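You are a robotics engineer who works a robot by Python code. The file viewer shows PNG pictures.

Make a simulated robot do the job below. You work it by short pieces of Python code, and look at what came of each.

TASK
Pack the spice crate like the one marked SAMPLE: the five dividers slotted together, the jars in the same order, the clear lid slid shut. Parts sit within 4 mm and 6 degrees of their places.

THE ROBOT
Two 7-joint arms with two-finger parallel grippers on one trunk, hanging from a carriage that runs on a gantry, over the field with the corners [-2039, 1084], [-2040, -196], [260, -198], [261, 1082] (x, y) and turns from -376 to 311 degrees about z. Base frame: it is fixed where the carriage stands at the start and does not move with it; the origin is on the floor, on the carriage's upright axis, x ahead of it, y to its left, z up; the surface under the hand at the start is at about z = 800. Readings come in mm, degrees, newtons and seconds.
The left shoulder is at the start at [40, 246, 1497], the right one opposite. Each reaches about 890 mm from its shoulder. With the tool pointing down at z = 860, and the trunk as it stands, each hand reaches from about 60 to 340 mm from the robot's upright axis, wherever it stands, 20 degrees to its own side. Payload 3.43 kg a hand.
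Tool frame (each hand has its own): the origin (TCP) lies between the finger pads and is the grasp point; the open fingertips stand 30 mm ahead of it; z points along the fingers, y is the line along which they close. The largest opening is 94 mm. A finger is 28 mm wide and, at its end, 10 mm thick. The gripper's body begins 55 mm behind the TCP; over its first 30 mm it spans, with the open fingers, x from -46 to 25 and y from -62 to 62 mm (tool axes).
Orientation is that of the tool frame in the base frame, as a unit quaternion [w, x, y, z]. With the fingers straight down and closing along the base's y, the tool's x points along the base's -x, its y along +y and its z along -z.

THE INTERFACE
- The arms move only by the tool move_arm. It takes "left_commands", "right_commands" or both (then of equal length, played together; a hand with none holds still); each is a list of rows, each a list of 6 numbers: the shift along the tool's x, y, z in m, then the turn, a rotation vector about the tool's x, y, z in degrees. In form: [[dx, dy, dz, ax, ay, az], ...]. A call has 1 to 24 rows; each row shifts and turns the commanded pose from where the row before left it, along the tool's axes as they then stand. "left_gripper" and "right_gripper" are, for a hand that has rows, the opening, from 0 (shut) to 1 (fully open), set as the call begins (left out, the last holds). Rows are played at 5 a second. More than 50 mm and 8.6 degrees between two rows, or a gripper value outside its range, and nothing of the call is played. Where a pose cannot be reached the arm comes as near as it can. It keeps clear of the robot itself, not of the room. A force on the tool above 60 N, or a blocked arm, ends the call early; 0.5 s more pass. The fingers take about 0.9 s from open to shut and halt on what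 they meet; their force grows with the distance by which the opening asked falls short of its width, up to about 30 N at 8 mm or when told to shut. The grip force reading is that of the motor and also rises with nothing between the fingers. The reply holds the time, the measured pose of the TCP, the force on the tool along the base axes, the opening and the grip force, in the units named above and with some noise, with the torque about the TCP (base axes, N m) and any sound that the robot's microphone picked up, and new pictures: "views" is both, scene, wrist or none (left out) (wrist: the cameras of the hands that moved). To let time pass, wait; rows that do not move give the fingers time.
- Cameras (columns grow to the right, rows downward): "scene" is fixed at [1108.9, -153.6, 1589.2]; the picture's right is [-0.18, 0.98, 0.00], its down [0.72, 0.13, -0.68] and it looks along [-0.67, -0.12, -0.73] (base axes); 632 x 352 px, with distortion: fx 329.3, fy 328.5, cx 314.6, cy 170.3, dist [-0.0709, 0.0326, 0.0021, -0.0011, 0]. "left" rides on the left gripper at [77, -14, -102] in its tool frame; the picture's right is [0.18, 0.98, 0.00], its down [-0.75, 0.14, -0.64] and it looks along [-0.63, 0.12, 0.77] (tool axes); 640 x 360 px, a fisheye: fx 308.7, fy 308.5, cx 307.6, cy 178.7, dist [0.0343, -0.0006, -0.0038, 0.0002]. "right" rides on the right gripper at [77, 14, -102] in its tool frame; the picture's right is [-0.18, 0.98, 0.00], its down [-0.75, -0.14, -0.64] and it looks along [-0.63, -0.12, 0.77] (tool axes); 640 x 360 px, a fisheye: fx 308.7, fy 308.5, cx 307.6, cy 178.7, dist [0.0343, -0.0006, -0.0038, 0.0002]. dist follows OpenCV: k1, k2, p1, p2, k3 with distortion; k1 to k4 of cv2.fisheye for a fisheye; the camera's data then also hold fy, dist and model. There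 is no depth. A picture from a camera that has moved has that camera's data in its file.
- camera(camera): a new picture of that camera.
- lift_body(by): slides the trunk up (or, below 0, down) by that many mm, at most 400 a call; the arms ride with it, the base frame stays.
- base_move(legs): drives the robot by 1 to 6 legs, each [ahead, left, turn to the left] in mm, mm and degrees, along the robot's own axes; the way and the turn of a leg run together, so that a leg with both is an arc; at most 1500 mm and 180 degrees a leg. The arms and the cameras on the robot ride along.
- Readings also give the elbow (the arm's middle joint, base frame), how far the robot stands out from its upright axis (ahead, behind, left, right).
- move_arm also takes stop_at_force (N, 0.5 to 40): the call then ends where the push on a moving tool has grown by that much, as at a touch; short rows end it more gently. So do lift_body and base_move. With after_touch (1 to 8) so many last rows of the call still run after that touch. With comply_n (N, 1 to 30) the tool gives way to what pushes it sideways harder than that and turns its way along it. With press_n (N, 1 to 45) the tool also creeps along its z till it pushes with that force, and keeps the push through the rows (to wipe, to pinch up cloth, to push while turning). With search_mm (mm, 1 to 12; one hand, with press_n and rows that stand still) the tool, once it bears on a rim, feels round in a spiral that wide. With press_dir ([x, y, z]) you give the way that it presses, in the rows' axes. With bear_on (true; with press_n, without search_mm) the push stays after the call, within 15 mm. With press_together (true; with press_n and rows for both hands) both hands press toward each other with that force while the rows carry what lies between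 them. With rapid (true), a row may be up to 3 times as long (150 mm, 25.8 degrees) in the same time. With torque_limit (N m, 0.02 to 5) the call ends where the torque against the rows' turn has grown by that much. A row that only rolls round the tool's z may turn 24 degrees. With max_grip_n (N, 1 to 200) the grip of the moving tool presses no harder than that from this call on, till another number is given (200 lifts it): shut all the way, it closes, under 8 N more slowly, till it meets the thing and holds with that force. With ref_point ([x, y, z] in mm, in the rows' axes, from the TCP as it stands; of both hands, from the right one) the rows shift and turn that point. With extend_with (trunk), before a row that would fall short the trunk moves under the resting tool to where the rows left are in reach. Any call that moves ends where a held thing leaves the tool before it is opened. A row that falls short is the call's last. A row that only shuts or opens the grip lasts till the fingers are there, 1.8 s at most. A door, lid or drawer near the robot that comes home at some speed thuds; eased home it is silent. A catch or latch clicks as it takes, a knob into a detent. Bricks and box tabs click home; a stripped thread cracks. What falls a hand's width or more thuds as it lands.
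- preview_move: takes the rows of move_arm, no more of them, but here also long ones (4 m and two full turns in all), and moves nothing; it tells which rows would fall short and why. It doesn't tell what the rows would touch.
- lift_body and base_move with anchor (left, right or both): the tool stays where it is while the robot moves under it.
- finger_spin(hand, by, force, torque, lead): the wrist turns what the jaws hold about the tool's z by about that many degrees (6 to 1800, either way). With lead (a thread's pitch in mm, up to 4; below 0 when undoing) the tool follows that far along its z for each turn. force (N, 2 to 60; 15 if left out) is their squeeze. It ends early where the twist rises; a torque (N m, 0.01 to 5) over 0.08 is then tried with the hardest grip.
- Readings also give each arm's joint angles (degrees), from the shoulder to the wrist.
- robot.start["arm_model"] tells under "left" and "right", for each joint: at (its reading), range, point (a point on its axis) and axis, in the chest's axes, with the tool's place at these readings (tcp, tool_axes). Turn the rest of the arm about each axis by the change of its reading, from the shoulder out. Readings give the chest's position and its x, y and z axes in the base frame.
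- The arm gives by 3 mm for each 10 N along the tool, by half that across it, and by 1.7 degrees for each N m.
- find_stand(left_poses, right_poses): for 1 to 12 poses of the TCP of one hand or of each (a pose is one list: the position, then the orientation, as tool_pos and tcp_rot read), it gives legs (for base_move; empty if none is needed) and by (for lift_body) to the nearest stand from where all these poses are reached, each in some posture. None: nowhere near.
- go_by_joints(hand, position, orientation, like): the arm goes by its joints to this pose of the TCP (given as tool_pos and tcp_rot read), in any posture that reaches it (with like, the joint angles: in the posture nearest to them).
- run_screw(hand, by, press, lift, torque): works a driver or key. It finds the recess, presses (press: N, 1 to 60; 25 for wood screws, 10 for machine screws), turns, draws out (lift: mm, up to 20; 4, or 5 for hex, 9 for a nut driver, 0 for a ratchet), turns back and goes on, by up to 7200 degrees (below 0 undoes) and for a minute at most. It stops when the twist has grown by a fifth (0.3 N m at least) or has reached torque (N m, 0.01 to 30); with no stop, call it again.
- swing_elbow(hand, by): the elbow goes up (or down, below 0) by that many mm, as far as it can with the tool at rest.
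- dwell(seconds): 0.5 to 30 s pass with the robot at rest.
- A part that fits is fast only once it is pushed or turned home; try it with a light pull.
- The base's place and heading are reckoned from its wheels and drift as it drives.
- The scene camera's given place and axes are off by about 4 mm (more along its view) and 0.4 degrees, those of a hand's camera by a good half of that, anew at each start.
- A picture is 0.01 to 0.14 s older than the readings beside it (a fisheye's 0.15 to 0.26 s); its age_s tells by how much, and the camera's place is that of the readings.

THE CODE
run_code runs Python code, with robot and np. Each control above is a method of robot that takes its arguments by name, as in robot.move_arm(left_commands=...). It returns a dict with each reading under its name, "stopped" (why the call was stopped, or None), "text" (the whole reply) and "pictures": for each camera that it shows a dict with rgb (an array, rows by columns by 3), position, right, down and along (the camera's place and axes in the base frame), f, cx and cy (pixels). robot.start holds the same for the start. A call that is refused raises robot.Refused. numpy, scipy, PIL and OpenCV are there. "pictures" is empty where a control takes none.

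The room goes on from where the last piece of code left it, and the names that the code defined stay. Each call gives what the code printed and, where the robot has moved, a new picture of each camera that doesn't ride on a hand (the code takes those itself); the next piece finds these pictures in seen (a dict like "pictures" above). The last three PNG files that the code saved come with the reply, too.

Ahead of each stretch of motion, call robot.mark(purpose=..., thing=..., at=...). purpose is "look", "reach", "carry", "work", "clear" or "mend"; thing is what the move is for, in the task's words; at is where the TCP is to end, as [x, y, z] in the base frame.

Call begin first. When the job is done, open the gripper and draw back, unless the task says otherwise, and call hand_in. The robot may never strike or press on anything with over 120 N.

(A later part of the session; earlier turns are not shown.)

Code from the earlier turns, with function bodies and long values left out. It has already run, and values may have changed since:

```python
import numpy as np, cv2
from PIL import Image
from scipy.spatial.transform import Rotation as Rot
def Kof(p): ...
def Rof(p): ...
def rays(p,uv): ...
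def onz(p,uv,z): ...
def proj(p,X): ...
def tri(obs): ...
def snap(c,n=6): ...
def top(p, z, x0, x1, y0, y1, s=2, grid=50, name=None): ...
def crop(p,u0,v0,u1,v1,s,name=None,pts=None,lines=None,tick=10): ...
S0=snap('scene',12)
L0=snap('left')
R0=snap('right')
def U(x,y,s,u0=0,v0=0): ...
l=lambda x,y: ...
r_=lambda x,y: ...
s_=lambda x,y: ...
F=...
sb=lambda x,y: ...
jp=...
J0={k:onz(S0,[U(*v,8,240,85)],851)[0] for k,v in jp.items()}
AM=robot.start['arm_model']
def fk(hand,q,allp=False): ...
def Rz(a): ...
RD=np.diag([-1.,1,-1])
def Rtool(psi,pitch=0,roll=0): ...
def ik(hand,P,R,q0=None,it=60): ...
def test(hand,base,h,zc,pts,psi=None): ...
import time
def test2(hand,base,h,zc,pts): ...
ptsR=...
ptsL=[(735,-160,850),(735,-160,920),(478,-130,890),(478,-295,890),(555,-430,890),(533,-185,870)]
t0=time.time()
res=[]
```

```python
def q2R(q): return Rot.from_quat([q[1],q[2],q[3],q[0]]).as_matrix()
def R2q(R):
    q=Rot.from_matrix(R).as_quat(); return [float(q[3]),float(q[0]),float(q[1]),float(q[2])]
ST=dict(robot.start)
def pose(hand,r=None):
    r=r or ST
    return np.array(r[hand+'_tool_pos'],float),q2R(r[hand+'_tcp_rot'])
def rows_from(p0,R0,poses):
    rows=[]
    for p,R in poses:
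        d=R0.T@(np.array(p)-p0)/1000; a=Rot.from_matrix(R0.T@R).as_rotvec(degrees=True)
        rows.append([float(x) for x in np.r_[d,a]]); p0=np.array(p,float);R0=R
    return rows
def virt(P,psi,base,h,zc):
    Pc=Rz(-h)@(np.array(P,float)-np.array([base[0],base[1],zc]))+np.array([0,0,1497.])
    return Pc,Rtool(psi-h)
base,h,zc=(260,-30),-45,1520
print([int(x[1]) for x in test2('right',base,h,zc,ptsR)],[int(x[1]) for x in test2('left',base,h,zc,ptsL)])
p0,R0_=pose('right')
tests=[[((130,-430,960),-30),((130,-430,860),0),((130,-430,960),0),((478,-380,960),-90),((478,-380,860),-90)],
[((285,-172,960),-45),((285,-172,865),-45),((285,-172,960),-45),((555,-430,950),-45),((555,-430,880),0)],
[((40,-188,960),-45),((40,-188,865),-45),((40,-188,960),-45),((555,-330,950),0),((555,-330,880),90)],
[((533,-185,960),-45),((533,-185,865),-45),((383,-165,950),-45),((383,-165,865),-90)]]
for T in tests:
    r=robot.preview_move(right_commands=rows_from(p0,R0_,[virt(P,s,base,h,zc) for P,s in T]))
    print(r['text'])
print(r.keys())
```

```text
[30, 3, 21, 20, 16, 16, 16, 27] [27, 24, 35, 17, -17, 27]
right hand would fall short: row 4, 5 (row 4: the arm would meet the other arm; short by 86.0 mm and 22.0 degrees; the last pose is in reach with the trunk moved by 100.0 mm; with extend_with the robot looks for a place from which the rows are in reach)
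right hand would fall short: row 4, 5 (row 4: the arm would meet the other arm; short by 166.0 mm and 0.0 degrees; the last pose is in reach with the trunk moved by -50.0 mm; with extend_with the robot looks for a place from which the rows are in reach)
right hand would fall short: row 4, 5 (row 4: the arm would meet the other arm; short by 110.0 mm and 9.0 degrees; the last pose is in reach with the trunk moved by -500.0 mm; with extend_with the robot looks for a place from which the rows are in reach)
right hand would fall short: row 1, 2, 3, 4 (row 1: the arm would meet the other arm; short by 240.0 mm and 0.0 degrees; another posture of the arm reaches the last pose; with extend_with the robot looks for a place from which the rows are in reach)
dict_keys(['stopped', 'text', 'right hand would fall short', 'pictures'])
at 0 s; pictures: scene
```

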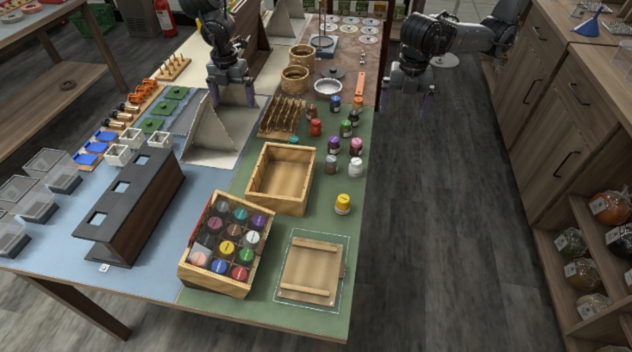

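```python
crop(S0,170,60,280,180,8,'a.png')
crop(R0,0,0,320,230,4,'b.png')
pl,Rl=pose('left')
for T in tests:
    Ls=[virt((680,-200,980),-135,base,h,zc)]*(len(T)+1)
    r=robot.preview_move(right_commands=rows_from(p0,R0_,[(p0,R0_)]+[virt(P,s,base,h,zc) for P,s in T]),left_commands=rows_from(pl,Rl,Ls))
    print(r['text'])
```

```text
left hand would fall short: row 1, 2, 3, 4, 5 (row 1: the arm would meet the robot's body; short by 218.0 mm and 70.0 degrees; another posture of the arm reaches the last pose; with extend_with the robot looks for a place from which the rows are in reach)
left hand would fall short: row 1, 2, 3, 4, 5 (row 1: the arm would meet the robot's body; short by 218.0 mm and 70.0 degrees; another posture of the arm reaches the last pose; with extend_with the robot looks for a place from which the rows are in reach)
right hand would fall short: row 5 (row 5: the arm would meet the other arm; short by 176.0 mm and 0.0 degrees; the last pose is in reach with the trunk moved by -50.0 mm; with extend_with the robot looks for a place from which the rows are in reach)
left hand would fall short: row 1, 2, 3, 4, 5 (row 1: the arm would meet the robot's body; short by 218.0 mm and 70.0 degrees; another posture of the arm reaches the last pose; with extend_with the robot looks for a place from which the rows are in reach)
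right hand would fall short: row 5 (row 5: the arm would meet the other arm; short by 124.0 mm and 10.0 degrees; the last pose is in reach with the trunk moved by -500.0 mm; with extend_with the robot looks for a place from which the rows are in reach)
left hand would fall short: row 1, 2 (row 1: the arm would meet the robot's body; short by 218.0 mm and 70.0 degrees; another posture of the arm reaches the last pose; with extend_with the robot looks for a place from which the rows are in reach)
right hand would fall short: row 2 (row 2: the arm would meet the other arm; short by 186.0 mm and 0.0 degrees; another posture of the arm reaches the last pose; with extend_with the robot looks for a place from which the rows are in reach)
at 0 s; pictures: scene, a.png, b.png
```

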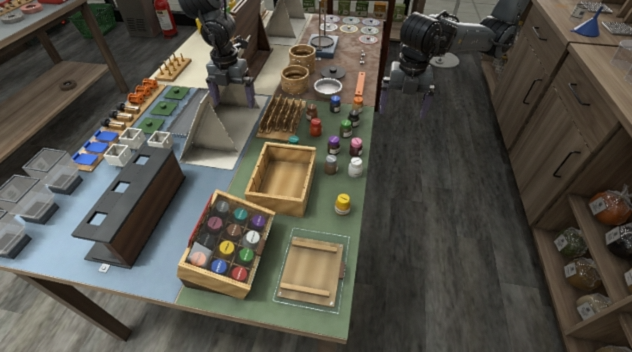

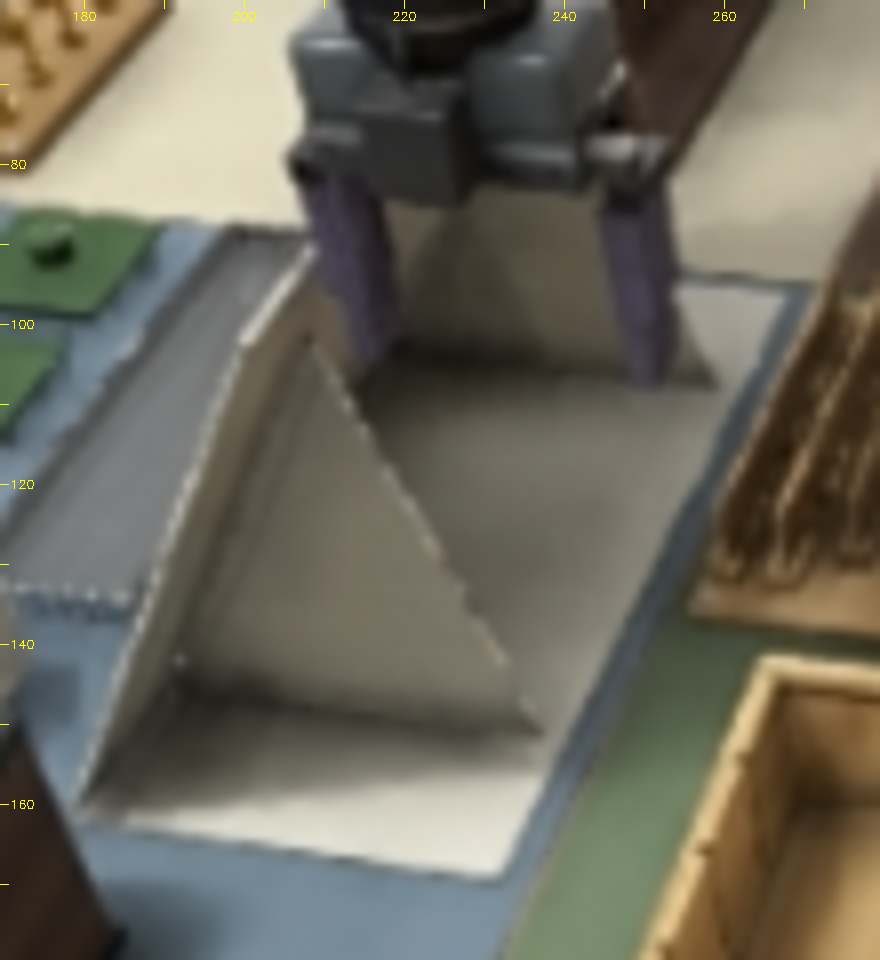

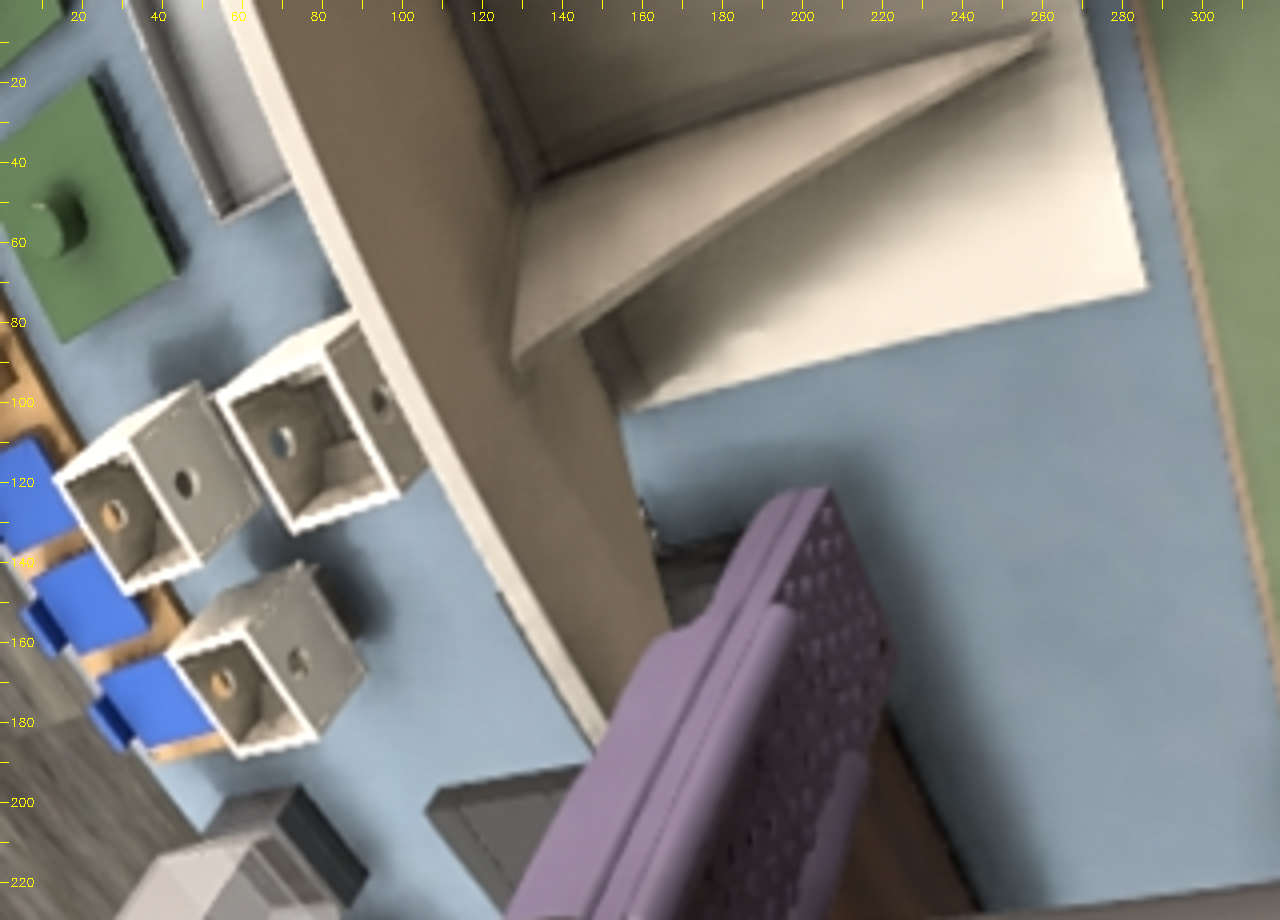

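```python
def plane_of(p,uvs):
    d=rays(p,uvs); n=np.linalg.svd(d)[2][-1]; return n,np.array(p['position'])
def hit(p,uv,n,o):
    d=rays(p,uv)[0];c=np.array(p['position']);return c+d*((o-c)@n)/(d@n)
n,o=plane_of(R0,[U(240,0,4),U(420,430,4),U(600,735,4)])
print(hit(S0,U(245,345,8,170,60),n,o),hit(S0,U(312,250,8,170,60),n,o))
print('gusset top',tri([(S0,U(310,338,8,170,60)),(R0,U(515,365,4))]))
print('base corner',tri([(S0,U(500,880,8,170,60)),(R0,U(1148,288,4))]))
lc=lambda x,y:(L0,U(x,y,8,0,140))
print('sign',tri([lc(100,680),sb(296,95)]),tri([lc(348,1048),sb(130,420)]))
print('sample corners',tri([lc(66,382),sb(322,63)]),tri([lc(435,998),sb(58,595)]),tri([lc(770,328),sb(738,228)]))
for T in tests[1:2]:
  for LP,ls in [((700,-130,1000),-45),((700,-130,1000),-90),((700,-130,1000),-135),((650,-100,1000),-110)]:
    Ls=[virt((600,-200,1060),-45,base,h,zc)]+[virt(LP,ls,base,h,zc)]*(len(T))
    r=robot.preview_move(right_commands=rows_from(p0,R0_,[(p0,R0_)]+[virt(P,s,base,h,zc) for P,s in T]),left_commands=rows_from(pl,Rl,Ls))
    print(LP,ls,r['text'])
```

```text
[ 772.8 -375.4 1326. ] [ 713.9 -393.8 1304.6]
gusset top (array([ 357.3, -624.6, 1009.6]), [4.0, 4.0])
base corner (array([ 439.3, -559. ,  804.6]), [5.4, 5.4])
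sign (array([ 666.9, -487.7,  974.8]), [0.2, 0.2]) (array([ 797.6, -488.2,  974.6]), [0.1, 0.1])
sample corners (array([ 623.9, -504.2,  937. ]), [0.2, 0.2]) (array([ 839.7, -505.3,  934.5]), [0.2, 0.2]) (array([ 628.6, -350.1,  881. ]), [1.2, 1.2])
(700, -130, 1000) -45 every row is in reach
(700, -130, 1000) -90 left hand would fall short: row 2, 3, 4, 5, 6 (row 2: the arm would meet the robot's body; short by 117.0 mm and 39.0 degrees; another posture of the arm reaches the last pose; with extend_with the robot looks for a place from which the rows are in reach)
(700, -130, 1000) -135 left hand would fall short: row 2, 3, 4, 5, 6 (row 2: the arm would meet the robot's body; short by 128.0 mm and 85.0 degrees; another posture of the arm reaches the last pose; with extend_with the robot looks for a place from which the rows are in reach)
(650, -100, 1000) -110 left hand would fall short: row 2, 3, 4, 5, 6 (row 2: the arm would meet the robot's body; short by 115.0 mm and 59.0 degrees; another posture of the arm reaches the last pose; with extend_with the robot looks for a place from which the rows are in reach)
at 0 s; pictures: scene
```

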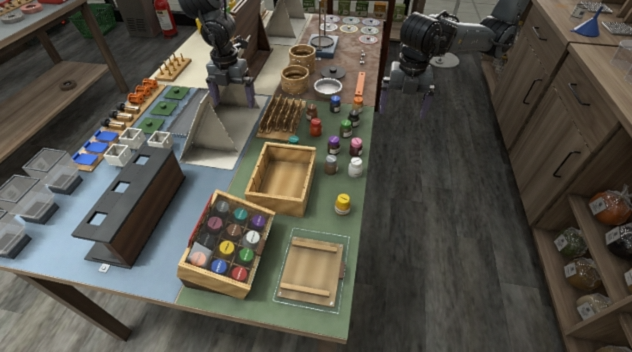

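```python
print('panel top',hit(S0,U(245,345,8,170,60),np.array([1.,0,0]),np.array([436,0,0])),hit(S0,U(82,808,8,170,60),np.array([1.,0,0]),np.array([436,0,0])))
print(Rtool(0,-25)[:,2])
def virt(P,R,base,h,zc):
    if np.isscalar(R): R=Rtool(R)
    return Rz(-h)@(np.array(P,float)-np.array([base[0],base[1],zc]))+np.array([0,0,1497.]),Rz(-h)@R
tests=[[((130,-380,990),0),((150,-430,860),0),((150,-430,930),0),((478,-380,950),90),((528,-380,860),90)],
[((130,-380,990),0),((130,-520,860),0),((130,-520,940),0),((478,-380,950),0),((478,-355,860),0)],
[((40,-188,960),-45),((40,-188,865),-45),((40,-188,940),-45),((555,-430,940),0),((555,-430,890),90)],
[((285,-172,940),-45),((285,-172,865),-90),((285,-172,940),-90),((453,-430,940),0),((453,-430,880),0)]]
for zc in (1497,1540):
  base,h=(255,-30),-45
  for T in tests:
    Ls=[virt((505,-200,975),Rtool(-90,-25),base,h,zc)]*(len(T))
    r=robot.preview_move(right_commands=rows_from(p0,R0_,[virt(P,s,base,h,zc) for P,s in T]),left_commands=rows_from(pl,Rl,Ls))
    print(zc,r['text'])
```

```text
panel top [ 436.  -597.7 1062.3] [ 436.  -739.5  809.9]
[ 0.4  0.  -0.9]
1497 every row is in reach
1497 every row is in reach
1497 every row is in reach
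1497 every row is in reach
1540 every row is in reach
1540 every row is in reach
1540 every row is in reach
1540 every row is in reach
at 0 s; pictures: scene
```

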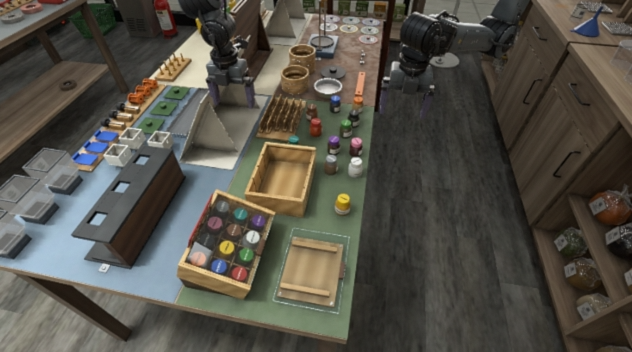

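```python
np.set_printoptions(precision=2,suppress=True)
ps=[robot.camera(camera='right') for _ in range(6)]
print(ps[0]['text'], ps[0]['taken'])
for q in ps: print(q['pictures']['right']['position'],q['pictures']['right']['along']*1000,q['pictures']['right']['right']*1000)
print(np.std([q['pictures']['right']['rgb'].astype(float) for q in ps],0).mean())
print(repr(ST['right_tool_pos']),ST['right_tcp_rot'])
pp=robot.start['pictures'];print(pp.keys())
def eul(R,ref=0):
    # R = Rz(psi) RD Rx(roll) Ry(pitch)
    M=RD@R  # = Rz(-psi) Rx Ry
    a=Rot.from_matrix(M).as_euler('ZXY',degrees=True)
    psi=-a[0]; psi+=360*np.round((ref-psi)/360)
    return np.array([psi,a[2],a[1]])
print(eul(Rtool(100,-25,7)))
PSI={'left':0.,'right':0.}
def cur(hand):
    p,R=pose(hand); e=eul(R,PSI[hand]); return p,e
def upd(r,show=True):
    global ST
    ST={**ST,**r}
    for hnd in ('left','right'): PSI[hnd]=cur(hnd)[1][0]
    if r.get('stopped'): print('STOPPED:',r['stopped'])
    return r
def rep(*hands):
    for hnd in hands or ('left','right'):
        p,e=cur(hnd)
        print(hnd,'t',ST['time_s'],'p',p,'e',e,'F',ST[hnd+'_ft_force'],'T',ST[hnd+'_torque'],'gap',ST[hnd+'_finger_gap'],ST[hnd+'_grasp_force'],'q',ST[hnd+'_joint angles'],'elb',ST[hnd+'_elbow'])
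def dense(W,rad=35):
    # W: list of 6-vectors (xyz, psi,pitch,roll); corners rounded
    W=[np.array(w,float) for w in W];out=[W[0]]
    for i in range(1,len(W)-1):
        a,b,c=W[i-1],W[i],W[i+1]
        la=max(np.linalg.norm((b-a)[:3]),1e-6);lc_=max(np.linalg.norm((c-b)[:3]),1e-6)
        r=rad[i-1] if hasattr(rad,'__len__') else rad
        s=b+(a-b)*min(0.5,r/la);e=b+(c-b)*min(0.5,r/lc_)
        p=out[-1]
        out+=[p+(s-p)*t for t in np.linspace(0,1,40)[1:]]
        out+=[(1-t)**2*s+2*t*(1-t)*b+t*t*e for t in np.linspace(0,1,30)[1:]]
    p=out[-1];out+=[p+(W[-1]-p)*t for t in np.linspace(0,1,40)[1:]]
    return np.array(out)
def timed(D,v=44,w=8.0,n=None):
    d=np.diff(D,axis=0);c=np.maximum(np.linalg.norm(d[:,:3],axis=1)/v,np.linalg.norm(d[:,3:],axis=1)/w)
    s=np.r_[0,np.cumsum(c+1e-9)];L=s[-1]
    for m in range(1,200):
        wts=np.ones(m)
        if m>=3: wts[0]=0.55;wts[-1]=0.45
        if m>=6: wts[0]=0.45;wts[1]=0.85;wts[-2]=0.75;wts[-1]=0.35
        if (n is None and wts.sum()>=L) or m==n: break
    t=np.cumsum(wts)/wts.sum()*L
    return np.stack([np.interp(t,s,D[:,k]) for k in range(6)],1)
def w6(w,last):
    w=list(w); return np.array(w+[last[3]]*(len(w)==3)+[0]*(6-max(len(w),4)),float)
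def plan(hand,way,v=44,w=8.0,rad=35,n=None):
    p,e=cur(hand);W=[np.r_[p,e]]
    for x in way: W.append(w6(x,W[-1]))
    T=timed(dense(W,rad),v,w,n)
    return rows_from(*pose(hand),[(t[:3],Rtool(*t[3:])) for t in T]),T
def go(left=None,right=None,lg=None,rg=None,v=44,w=8.0,rad=35,hold=0,check=True,dry=False,**kw):
    ways={k:x for k,x in (('left',left),('right',right)) if x is not None}
    n=max(len(plan(k,x,v,w,rad)[0]) for k,x in ways.items())
    rows={k+'_commands':plan(k,x,v,w,rad,n)[0]+[[0.]*6]*hold for k,x in ways.items()}
    n+=hold
    if check or dry:
        t=robot.preview_move(**{k:x[:24] for k,x in rows.items()})['text']
        if 'every row is in reach' not in t:
            print('PREVIEW:',t)
            if not dry: raise RuntimeError('not in reach')
        if dry: print(n,'rows',t[:30]);return
    g={}
    if lg is not None: g['left_gripper']=lg/94
    if rg is not None: g['right_gripper']=rg/94
    for i in range(0,n,24):
        r=upd(robot.move_arm(**{k:x[i:i+24] for k,x in rows.items()},**g,**kw))
        if r['stopped']: break
    return r
base,h=(255,-30),-45
PR,_=virt((130,-380,990),0,base,h,1497);PL,_=virt((505,-200,975),0,base,h,1497)
print(PR,PL)
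go(left=[(*PL,-45,-25,0)],right=[(*PR,45)],dry=True)
```

```text
taken 
[ 316.6 -514.7 1163.8] [ 631.2 -118.8 -766.4] [184.2 982.9  -0.7]
[ 316.6 -514.7 1163.8] [ 631.2 -118.8 -766.4] [184.2 982.9  -0.7]
[ 316.6 -514.7 1163.8] [ 631.2 -118.8 -766.4] [184.2 982.9  -0.7]
[ 316.6 -514.7 1163.8] [ 631.2 -118.8 -766.4] [184.2 982.9  -0.7]
[ 316.6 -514.7 1163.8] [ 631.2 -118.8 -766.4] [184.2 982.9  -0.7]
[ 316.6 -514.7 1163.8] [ 631.2 -118.8 -766.4] [184.2 982.9  -0.7]
9.831135075367877
[394.6, -530.0, 1063.3] [0.0, 0.0, 1.0, 0.0]
dict_keys(['scene', 'right', 'left'])
[100. -25.   7.]
[ 159.1  -335.88  990.  ] [296.98  56.57 975.  ]
9 rows every row is in reach
at 0 s; pictures: scene
```

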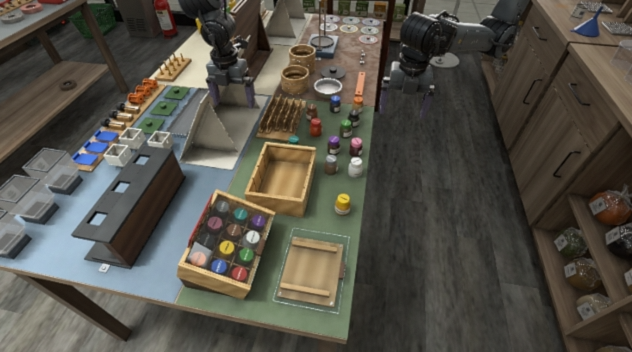

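```python
LOG=[]
def shot(c,n=5,tag=''):
    p=snap(c,n); p['hand']=c; p['tool']=pose(c) if c!='scene' else None; p['gap']=ST.get(c+'_finger_gap'); p['tag']=tag; p['t']=ST['time_s']
    LOG.append(p); return p
for p,c in ((L0,'left'),(R0,'right')):
    p['hand']=c;p['tool']=pose(c);p['gap']=94;p['tag']='start';p['t']=0;LOG.append(p)
def big(p,name,s=2): Image.fromarray(p['rgb']).resize((p['rgb'].shape[1]*s,p['rgb'].shape[0]*s),Image.BICUBIC).save(name)
robot.mark(purpose='reach',thing='first divider',at=[130,-380,990])
r=go(left=[(*PL,-45,-25,0)],right=[(*PR,45)])
rep()
R1=shot('right');L1=shot('left')
big(R1,'r.png');big(L1,'l.png')
```

```text
left t 2.3 p [297.   57.4 976. ] e [-44.94 -25.02   0.03] F [-0.6, 0.1, 0.6] T [-0.01, -0.02, 0.04] gap 93.9 0.1 q [-20.1, 16.0, -28.3, 115.7, -21.1, -64.5, 8.9] elb [-48.0, 323.4, 1175.6]
right t 2.3 p [ 158.7 -336.   987.9] e [44.92 -0.11  0.04] F [0.2, -0.5, 0.2] T [-0.02, 0.01, -0.01] gap 94.0 0.1 q [-10.4, 77.7, -46.5, 129.1, -46.3, -43.0, 70.5] elb [44.6, -569.1, 1401.5]
at 2 s; pictures: scene, r.png, l.png
```

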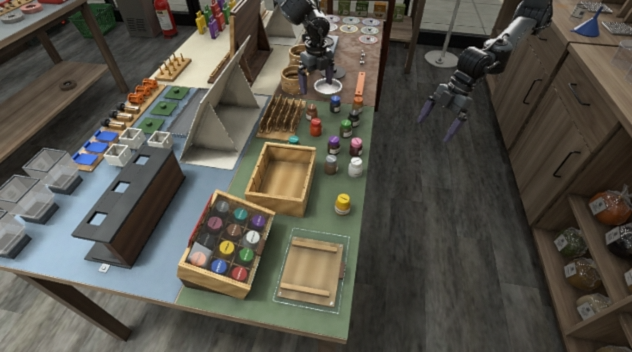

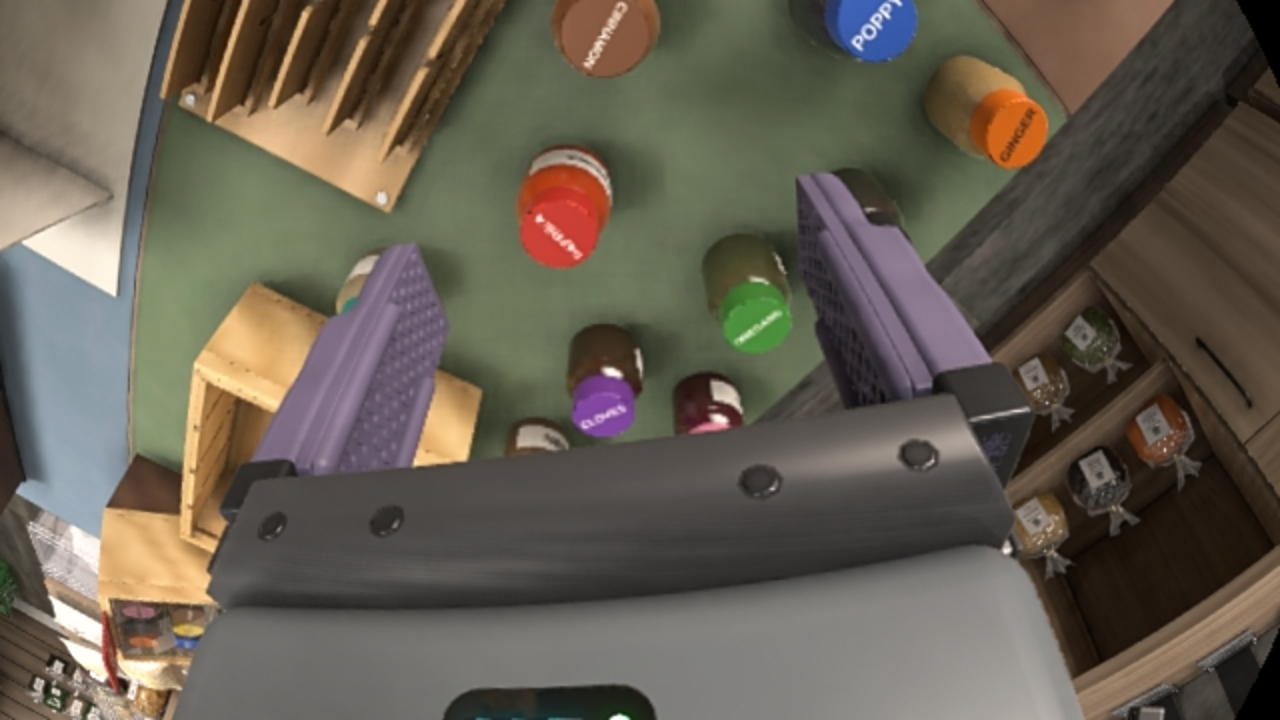

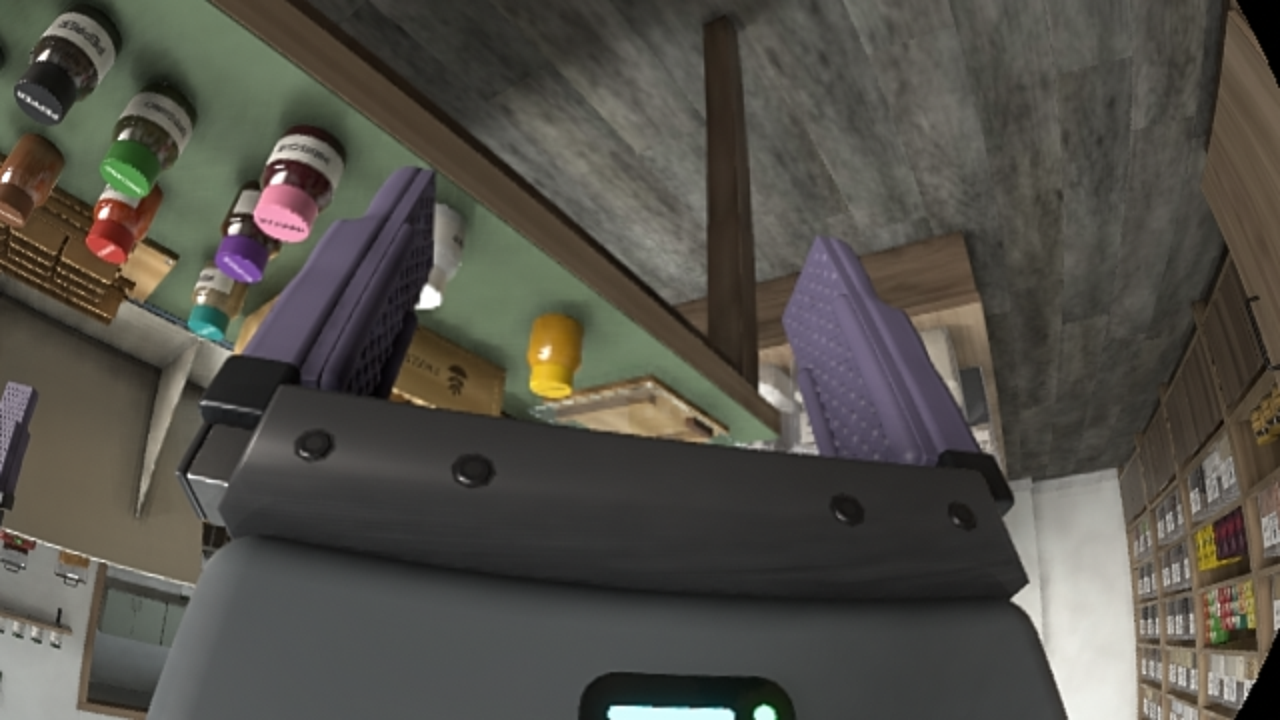

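```python
robot.mark(purpose='reach',thing='first divider',at=[130,-380,990])
r=upd(robot.base_move(legs=[[252,72,-45]]))
print(r['text'])
rep()
R2=shot('right');L2=shot('left');S2=snap('scene',10)
big(R2,'r.png');big(L2,'l.png')
```

```text
time_s: 5.0
left_tool_pos: [503.7, -199.0, 975.1]
left_tcp_rot: [0.152, 0.69, 0.69, -0.154]
left_ft_force: [-0.3, -0.6, -0.7]
left_torque: [-0.02, 0.0, 0.03]
left_finger_gap: 93.9
left_grasp_force: 0.1
left_joint angles: [-20.1, 16.0, -28.3, 115.7, -21.0, -64.6, 8.9]
left_elbow: [449.1, 229.1, 1177.3]
right_tool_pos: [125.7, -379.1, 989.5]
right_tcp_rot: [0.001, 0.002, 1.0, 0.0]
right_ft_force: [1.1, -0.2, -1.1]
right_torque: [-0.02, 0.0, 0.0]
right_finger_gap: 94.0
right_grasp_force: 0.0
right_joint angles: [-10.4, 77.7, -46.4, 129.1, -46.4, -42.9, 70.6]
right_elbow: [-122.1, -465.1, 1400.7]
trunk travel left (down, up): [-650.0, 131.0]
robot x, y, heading: [251.4, -29.1, -45.2]
stands out: [356.0, 121.0, 398.0, 649.0]
chest position: [251.9, -28.9, 1497.0]
chest axes: [[0.7054, -0.7089, 0.0002], [0.7089, 0.7054, 0.0], [-0.0001, 0.0001, 1.0]]
left t 5.0 p [ 503.7 -199.   975.1] e [-90.04 -25.     0.16] F [-0.3, -0.6, -0.7] T [-0.02, 0.0, 0.03] gap 93.9 0.1 q [-20.1, 16.0, -28.3, 115.7, -21.0, -64.6, 8.9] elb [449.1, 229.1, 1177.3]
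right t 5.0 p [ 125.7 -379.1  989.5] e [-0.23 -0.11 -0.  ] F [1.1, -0.2, -1.1] T [-0.02, 0.0, 0.0] gap 94.0 0.0 q [-10.4, 77.7, -46.4, 129.1, -46.4, -42.9, 70.6] elb [-122.1, -465.1, 1400.7]
at 5 s; pictures: scene, r.png, l.png
```

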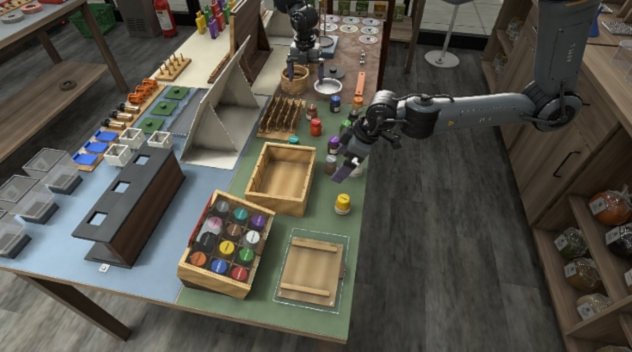

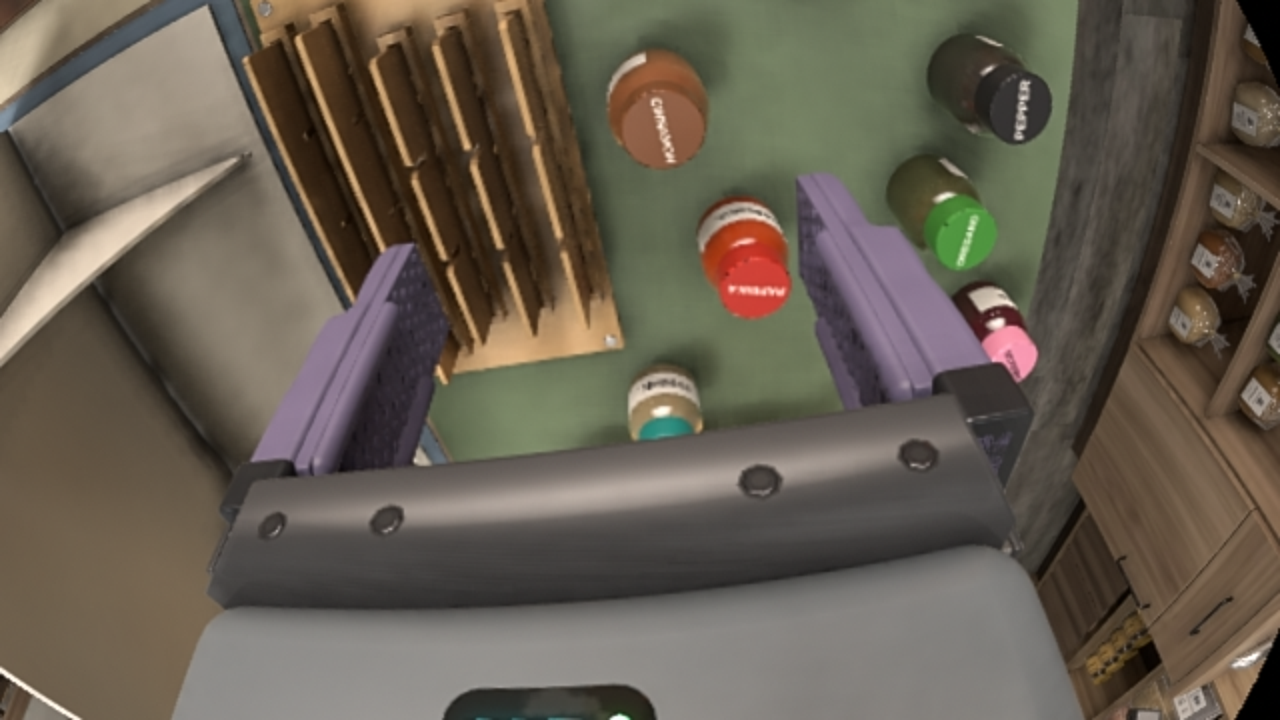

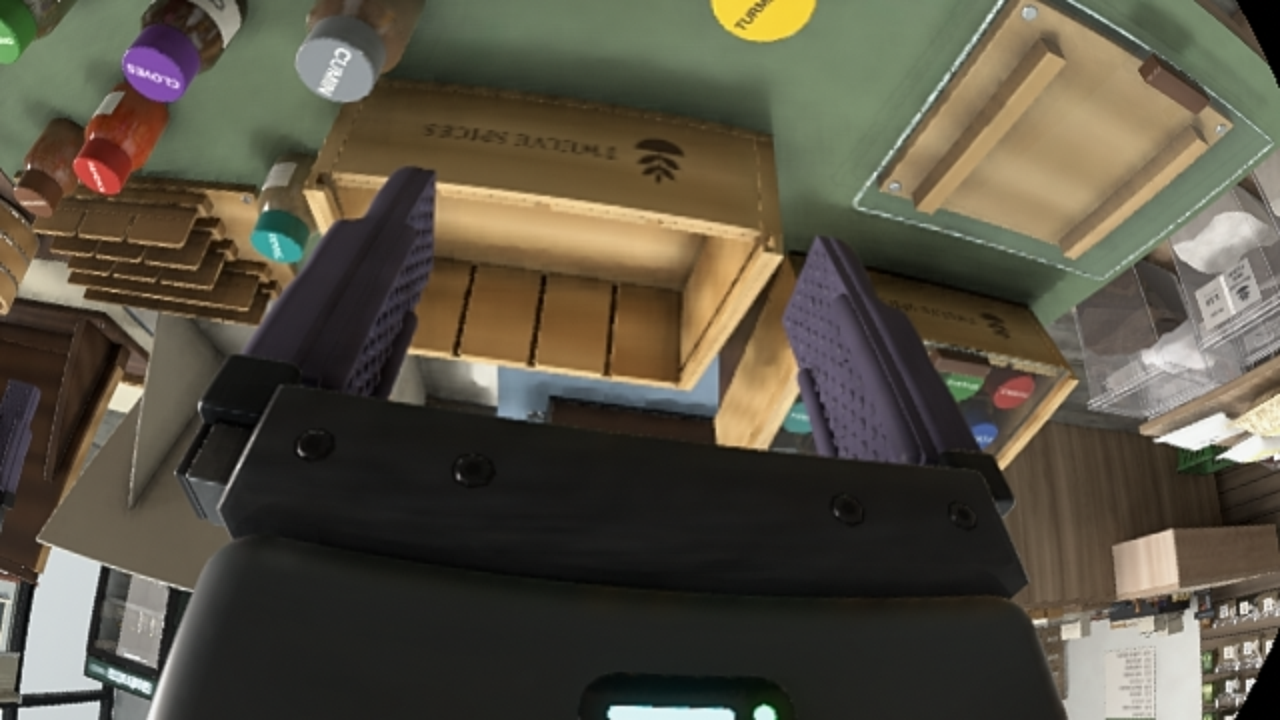

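```python
R2=shot('right',16);L2=shot('left',16)
def gam(p,g=0.65):
    q=dict(p);q['rgb']=(255*(p['rgb']/255.)**g).astype(np.uint8);return q
crop(gam(R2),110,0,330,200,6,'a.png')
crop(gam(L2),0,70,160,180,8,'b.png')
crop(gam(R1),70,0,270,120,6,'c.png')
```

```text
at 5 s; pictures: a.png, b.png, c.png
```

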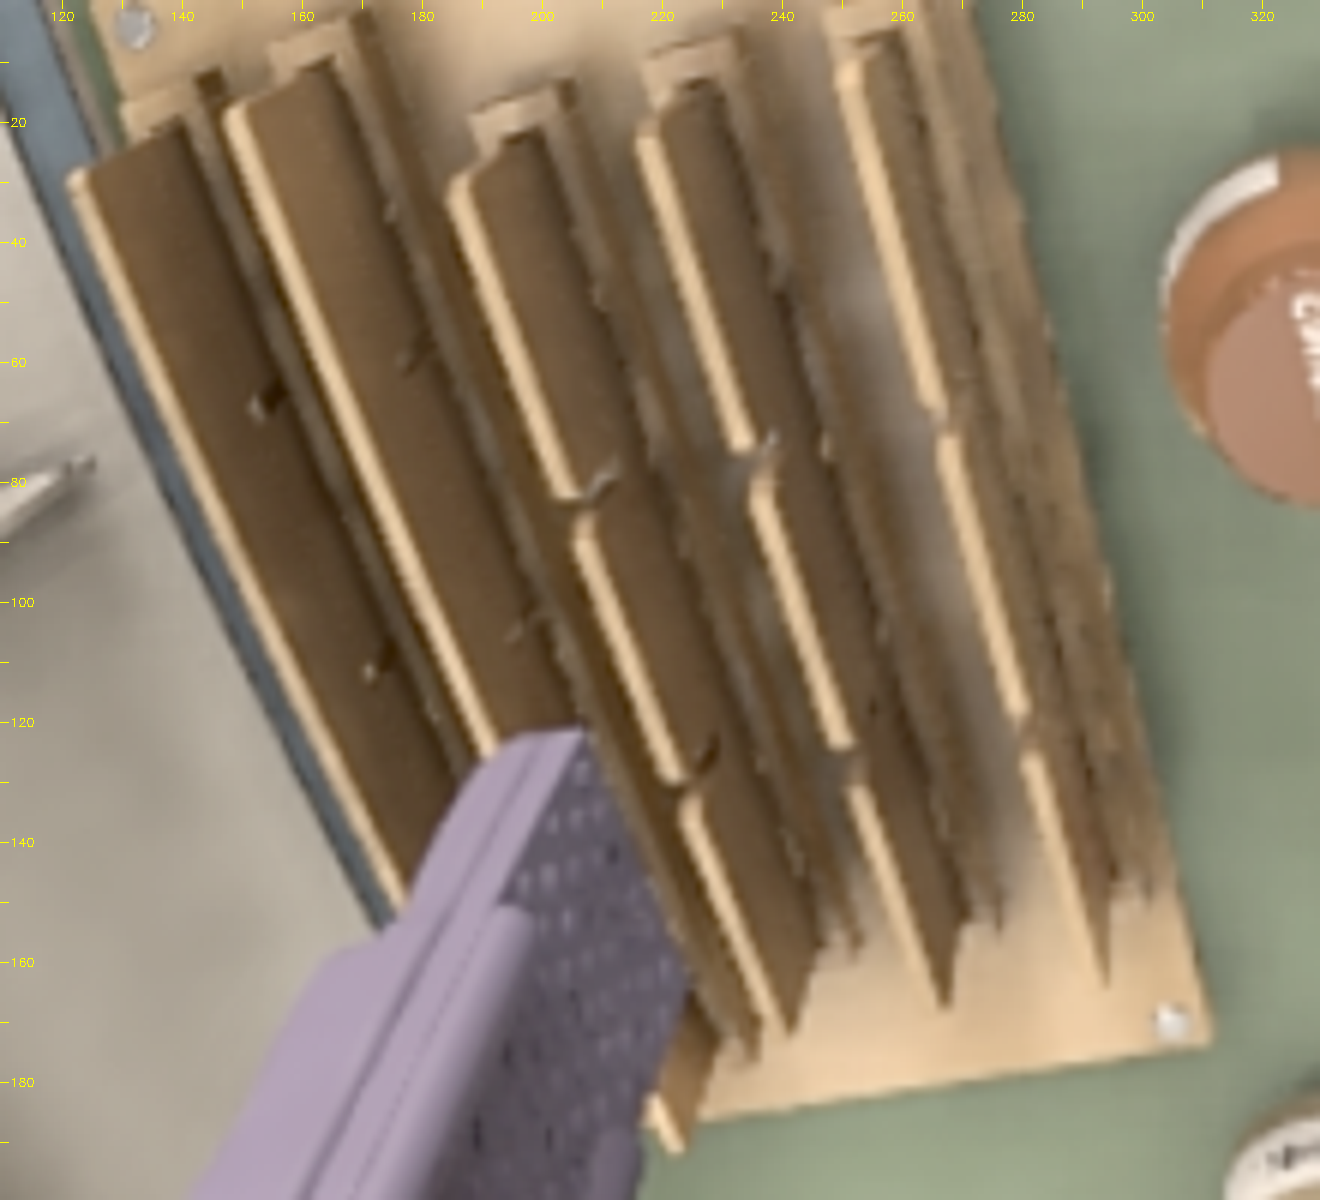

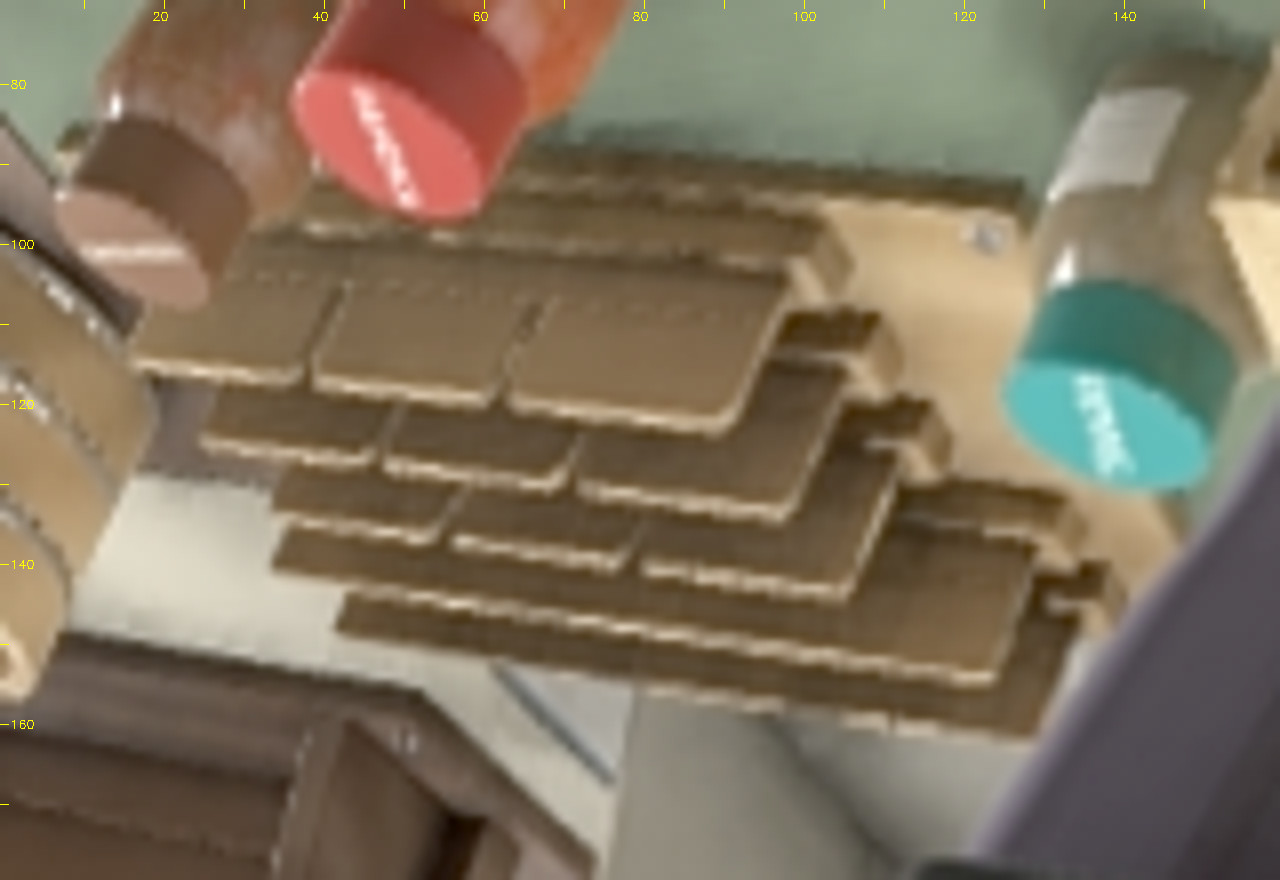

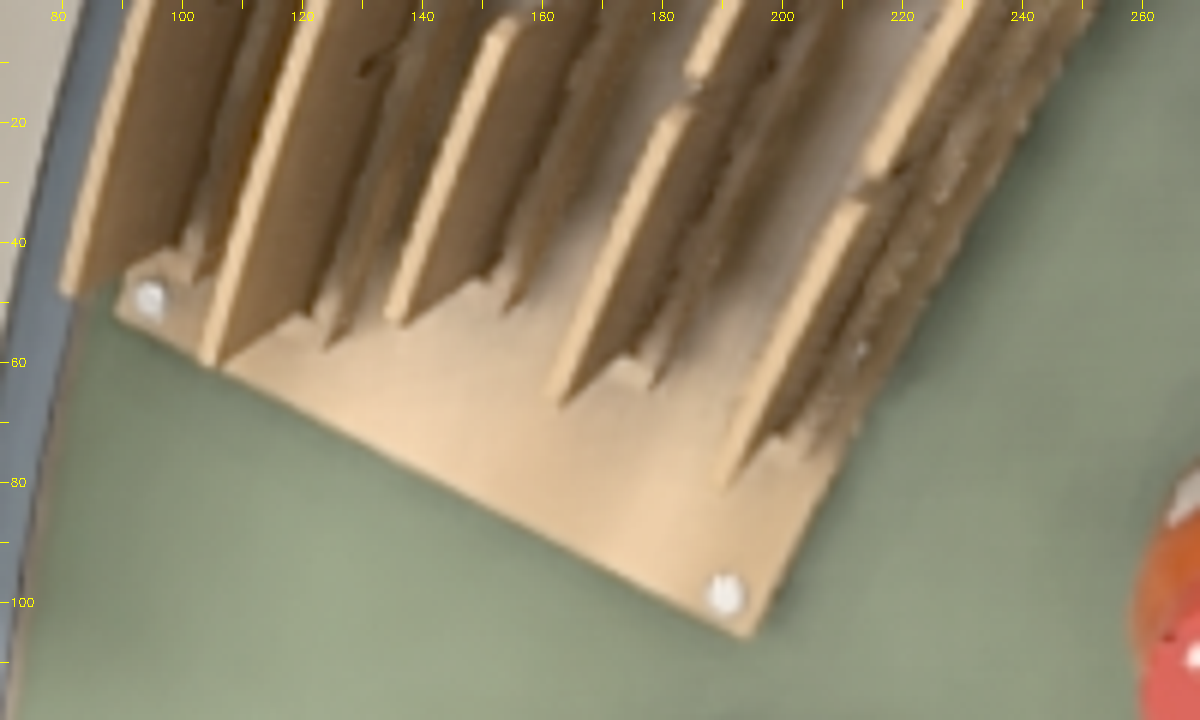

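```python
MNT={}
for c in ('left','right'):
    ts=[];rs=[]
    for p in LOG:
        if p['hand']==c:
            P_,R_=p['tool'];ts.append(R_.T@(p['position']-P_));rs.append(R_.T@Rof(p))
    print(c,np.array(ts)); Rm=Rot.from_matrix(rs).mean().as_matrix();print(Rm.T*100)
    MNT[c]=(np.mean(ts[:3],0),Rm)
def intool(p):
    q=dict(p);t,R=MNT[p['hand']];q['position']=t;q['right'],q['down'],q['along']=R.T;return q
crop(gam(R2),150,110,240,200,12,'a.png',tick=5)
crop(gam(R2),385,75,475,165,12,'b.png',tick=5)
crop(gam(R2),100,180,540,290,3,'c.png')
```

```text
left [[  77.2   -14.7  -102.8 ]
 [  76.51  -14.13 -102.13]
 [  75.26  -15.64 -103.35]
 [  75.26  -15.64 -103.35]]
[[ 18.27  98.32  -0.09]
 [-75.48  13.97 -64.09]
 [-63.    11.78  76.76]]
right [[  78.     15.3  -100.5 ]
 [  76.98   16.15 -103.65]
 [  78.36   14.99 -101.66]
 [  78.36   14.99 -101.66]]
[[-18.33  98.31  -0.06]
 [-75.39 -14.09 -64.17]
 [-63.09 -11.72  76.69]]
at 5 s; pictures: a.png, b.png, c.png
```

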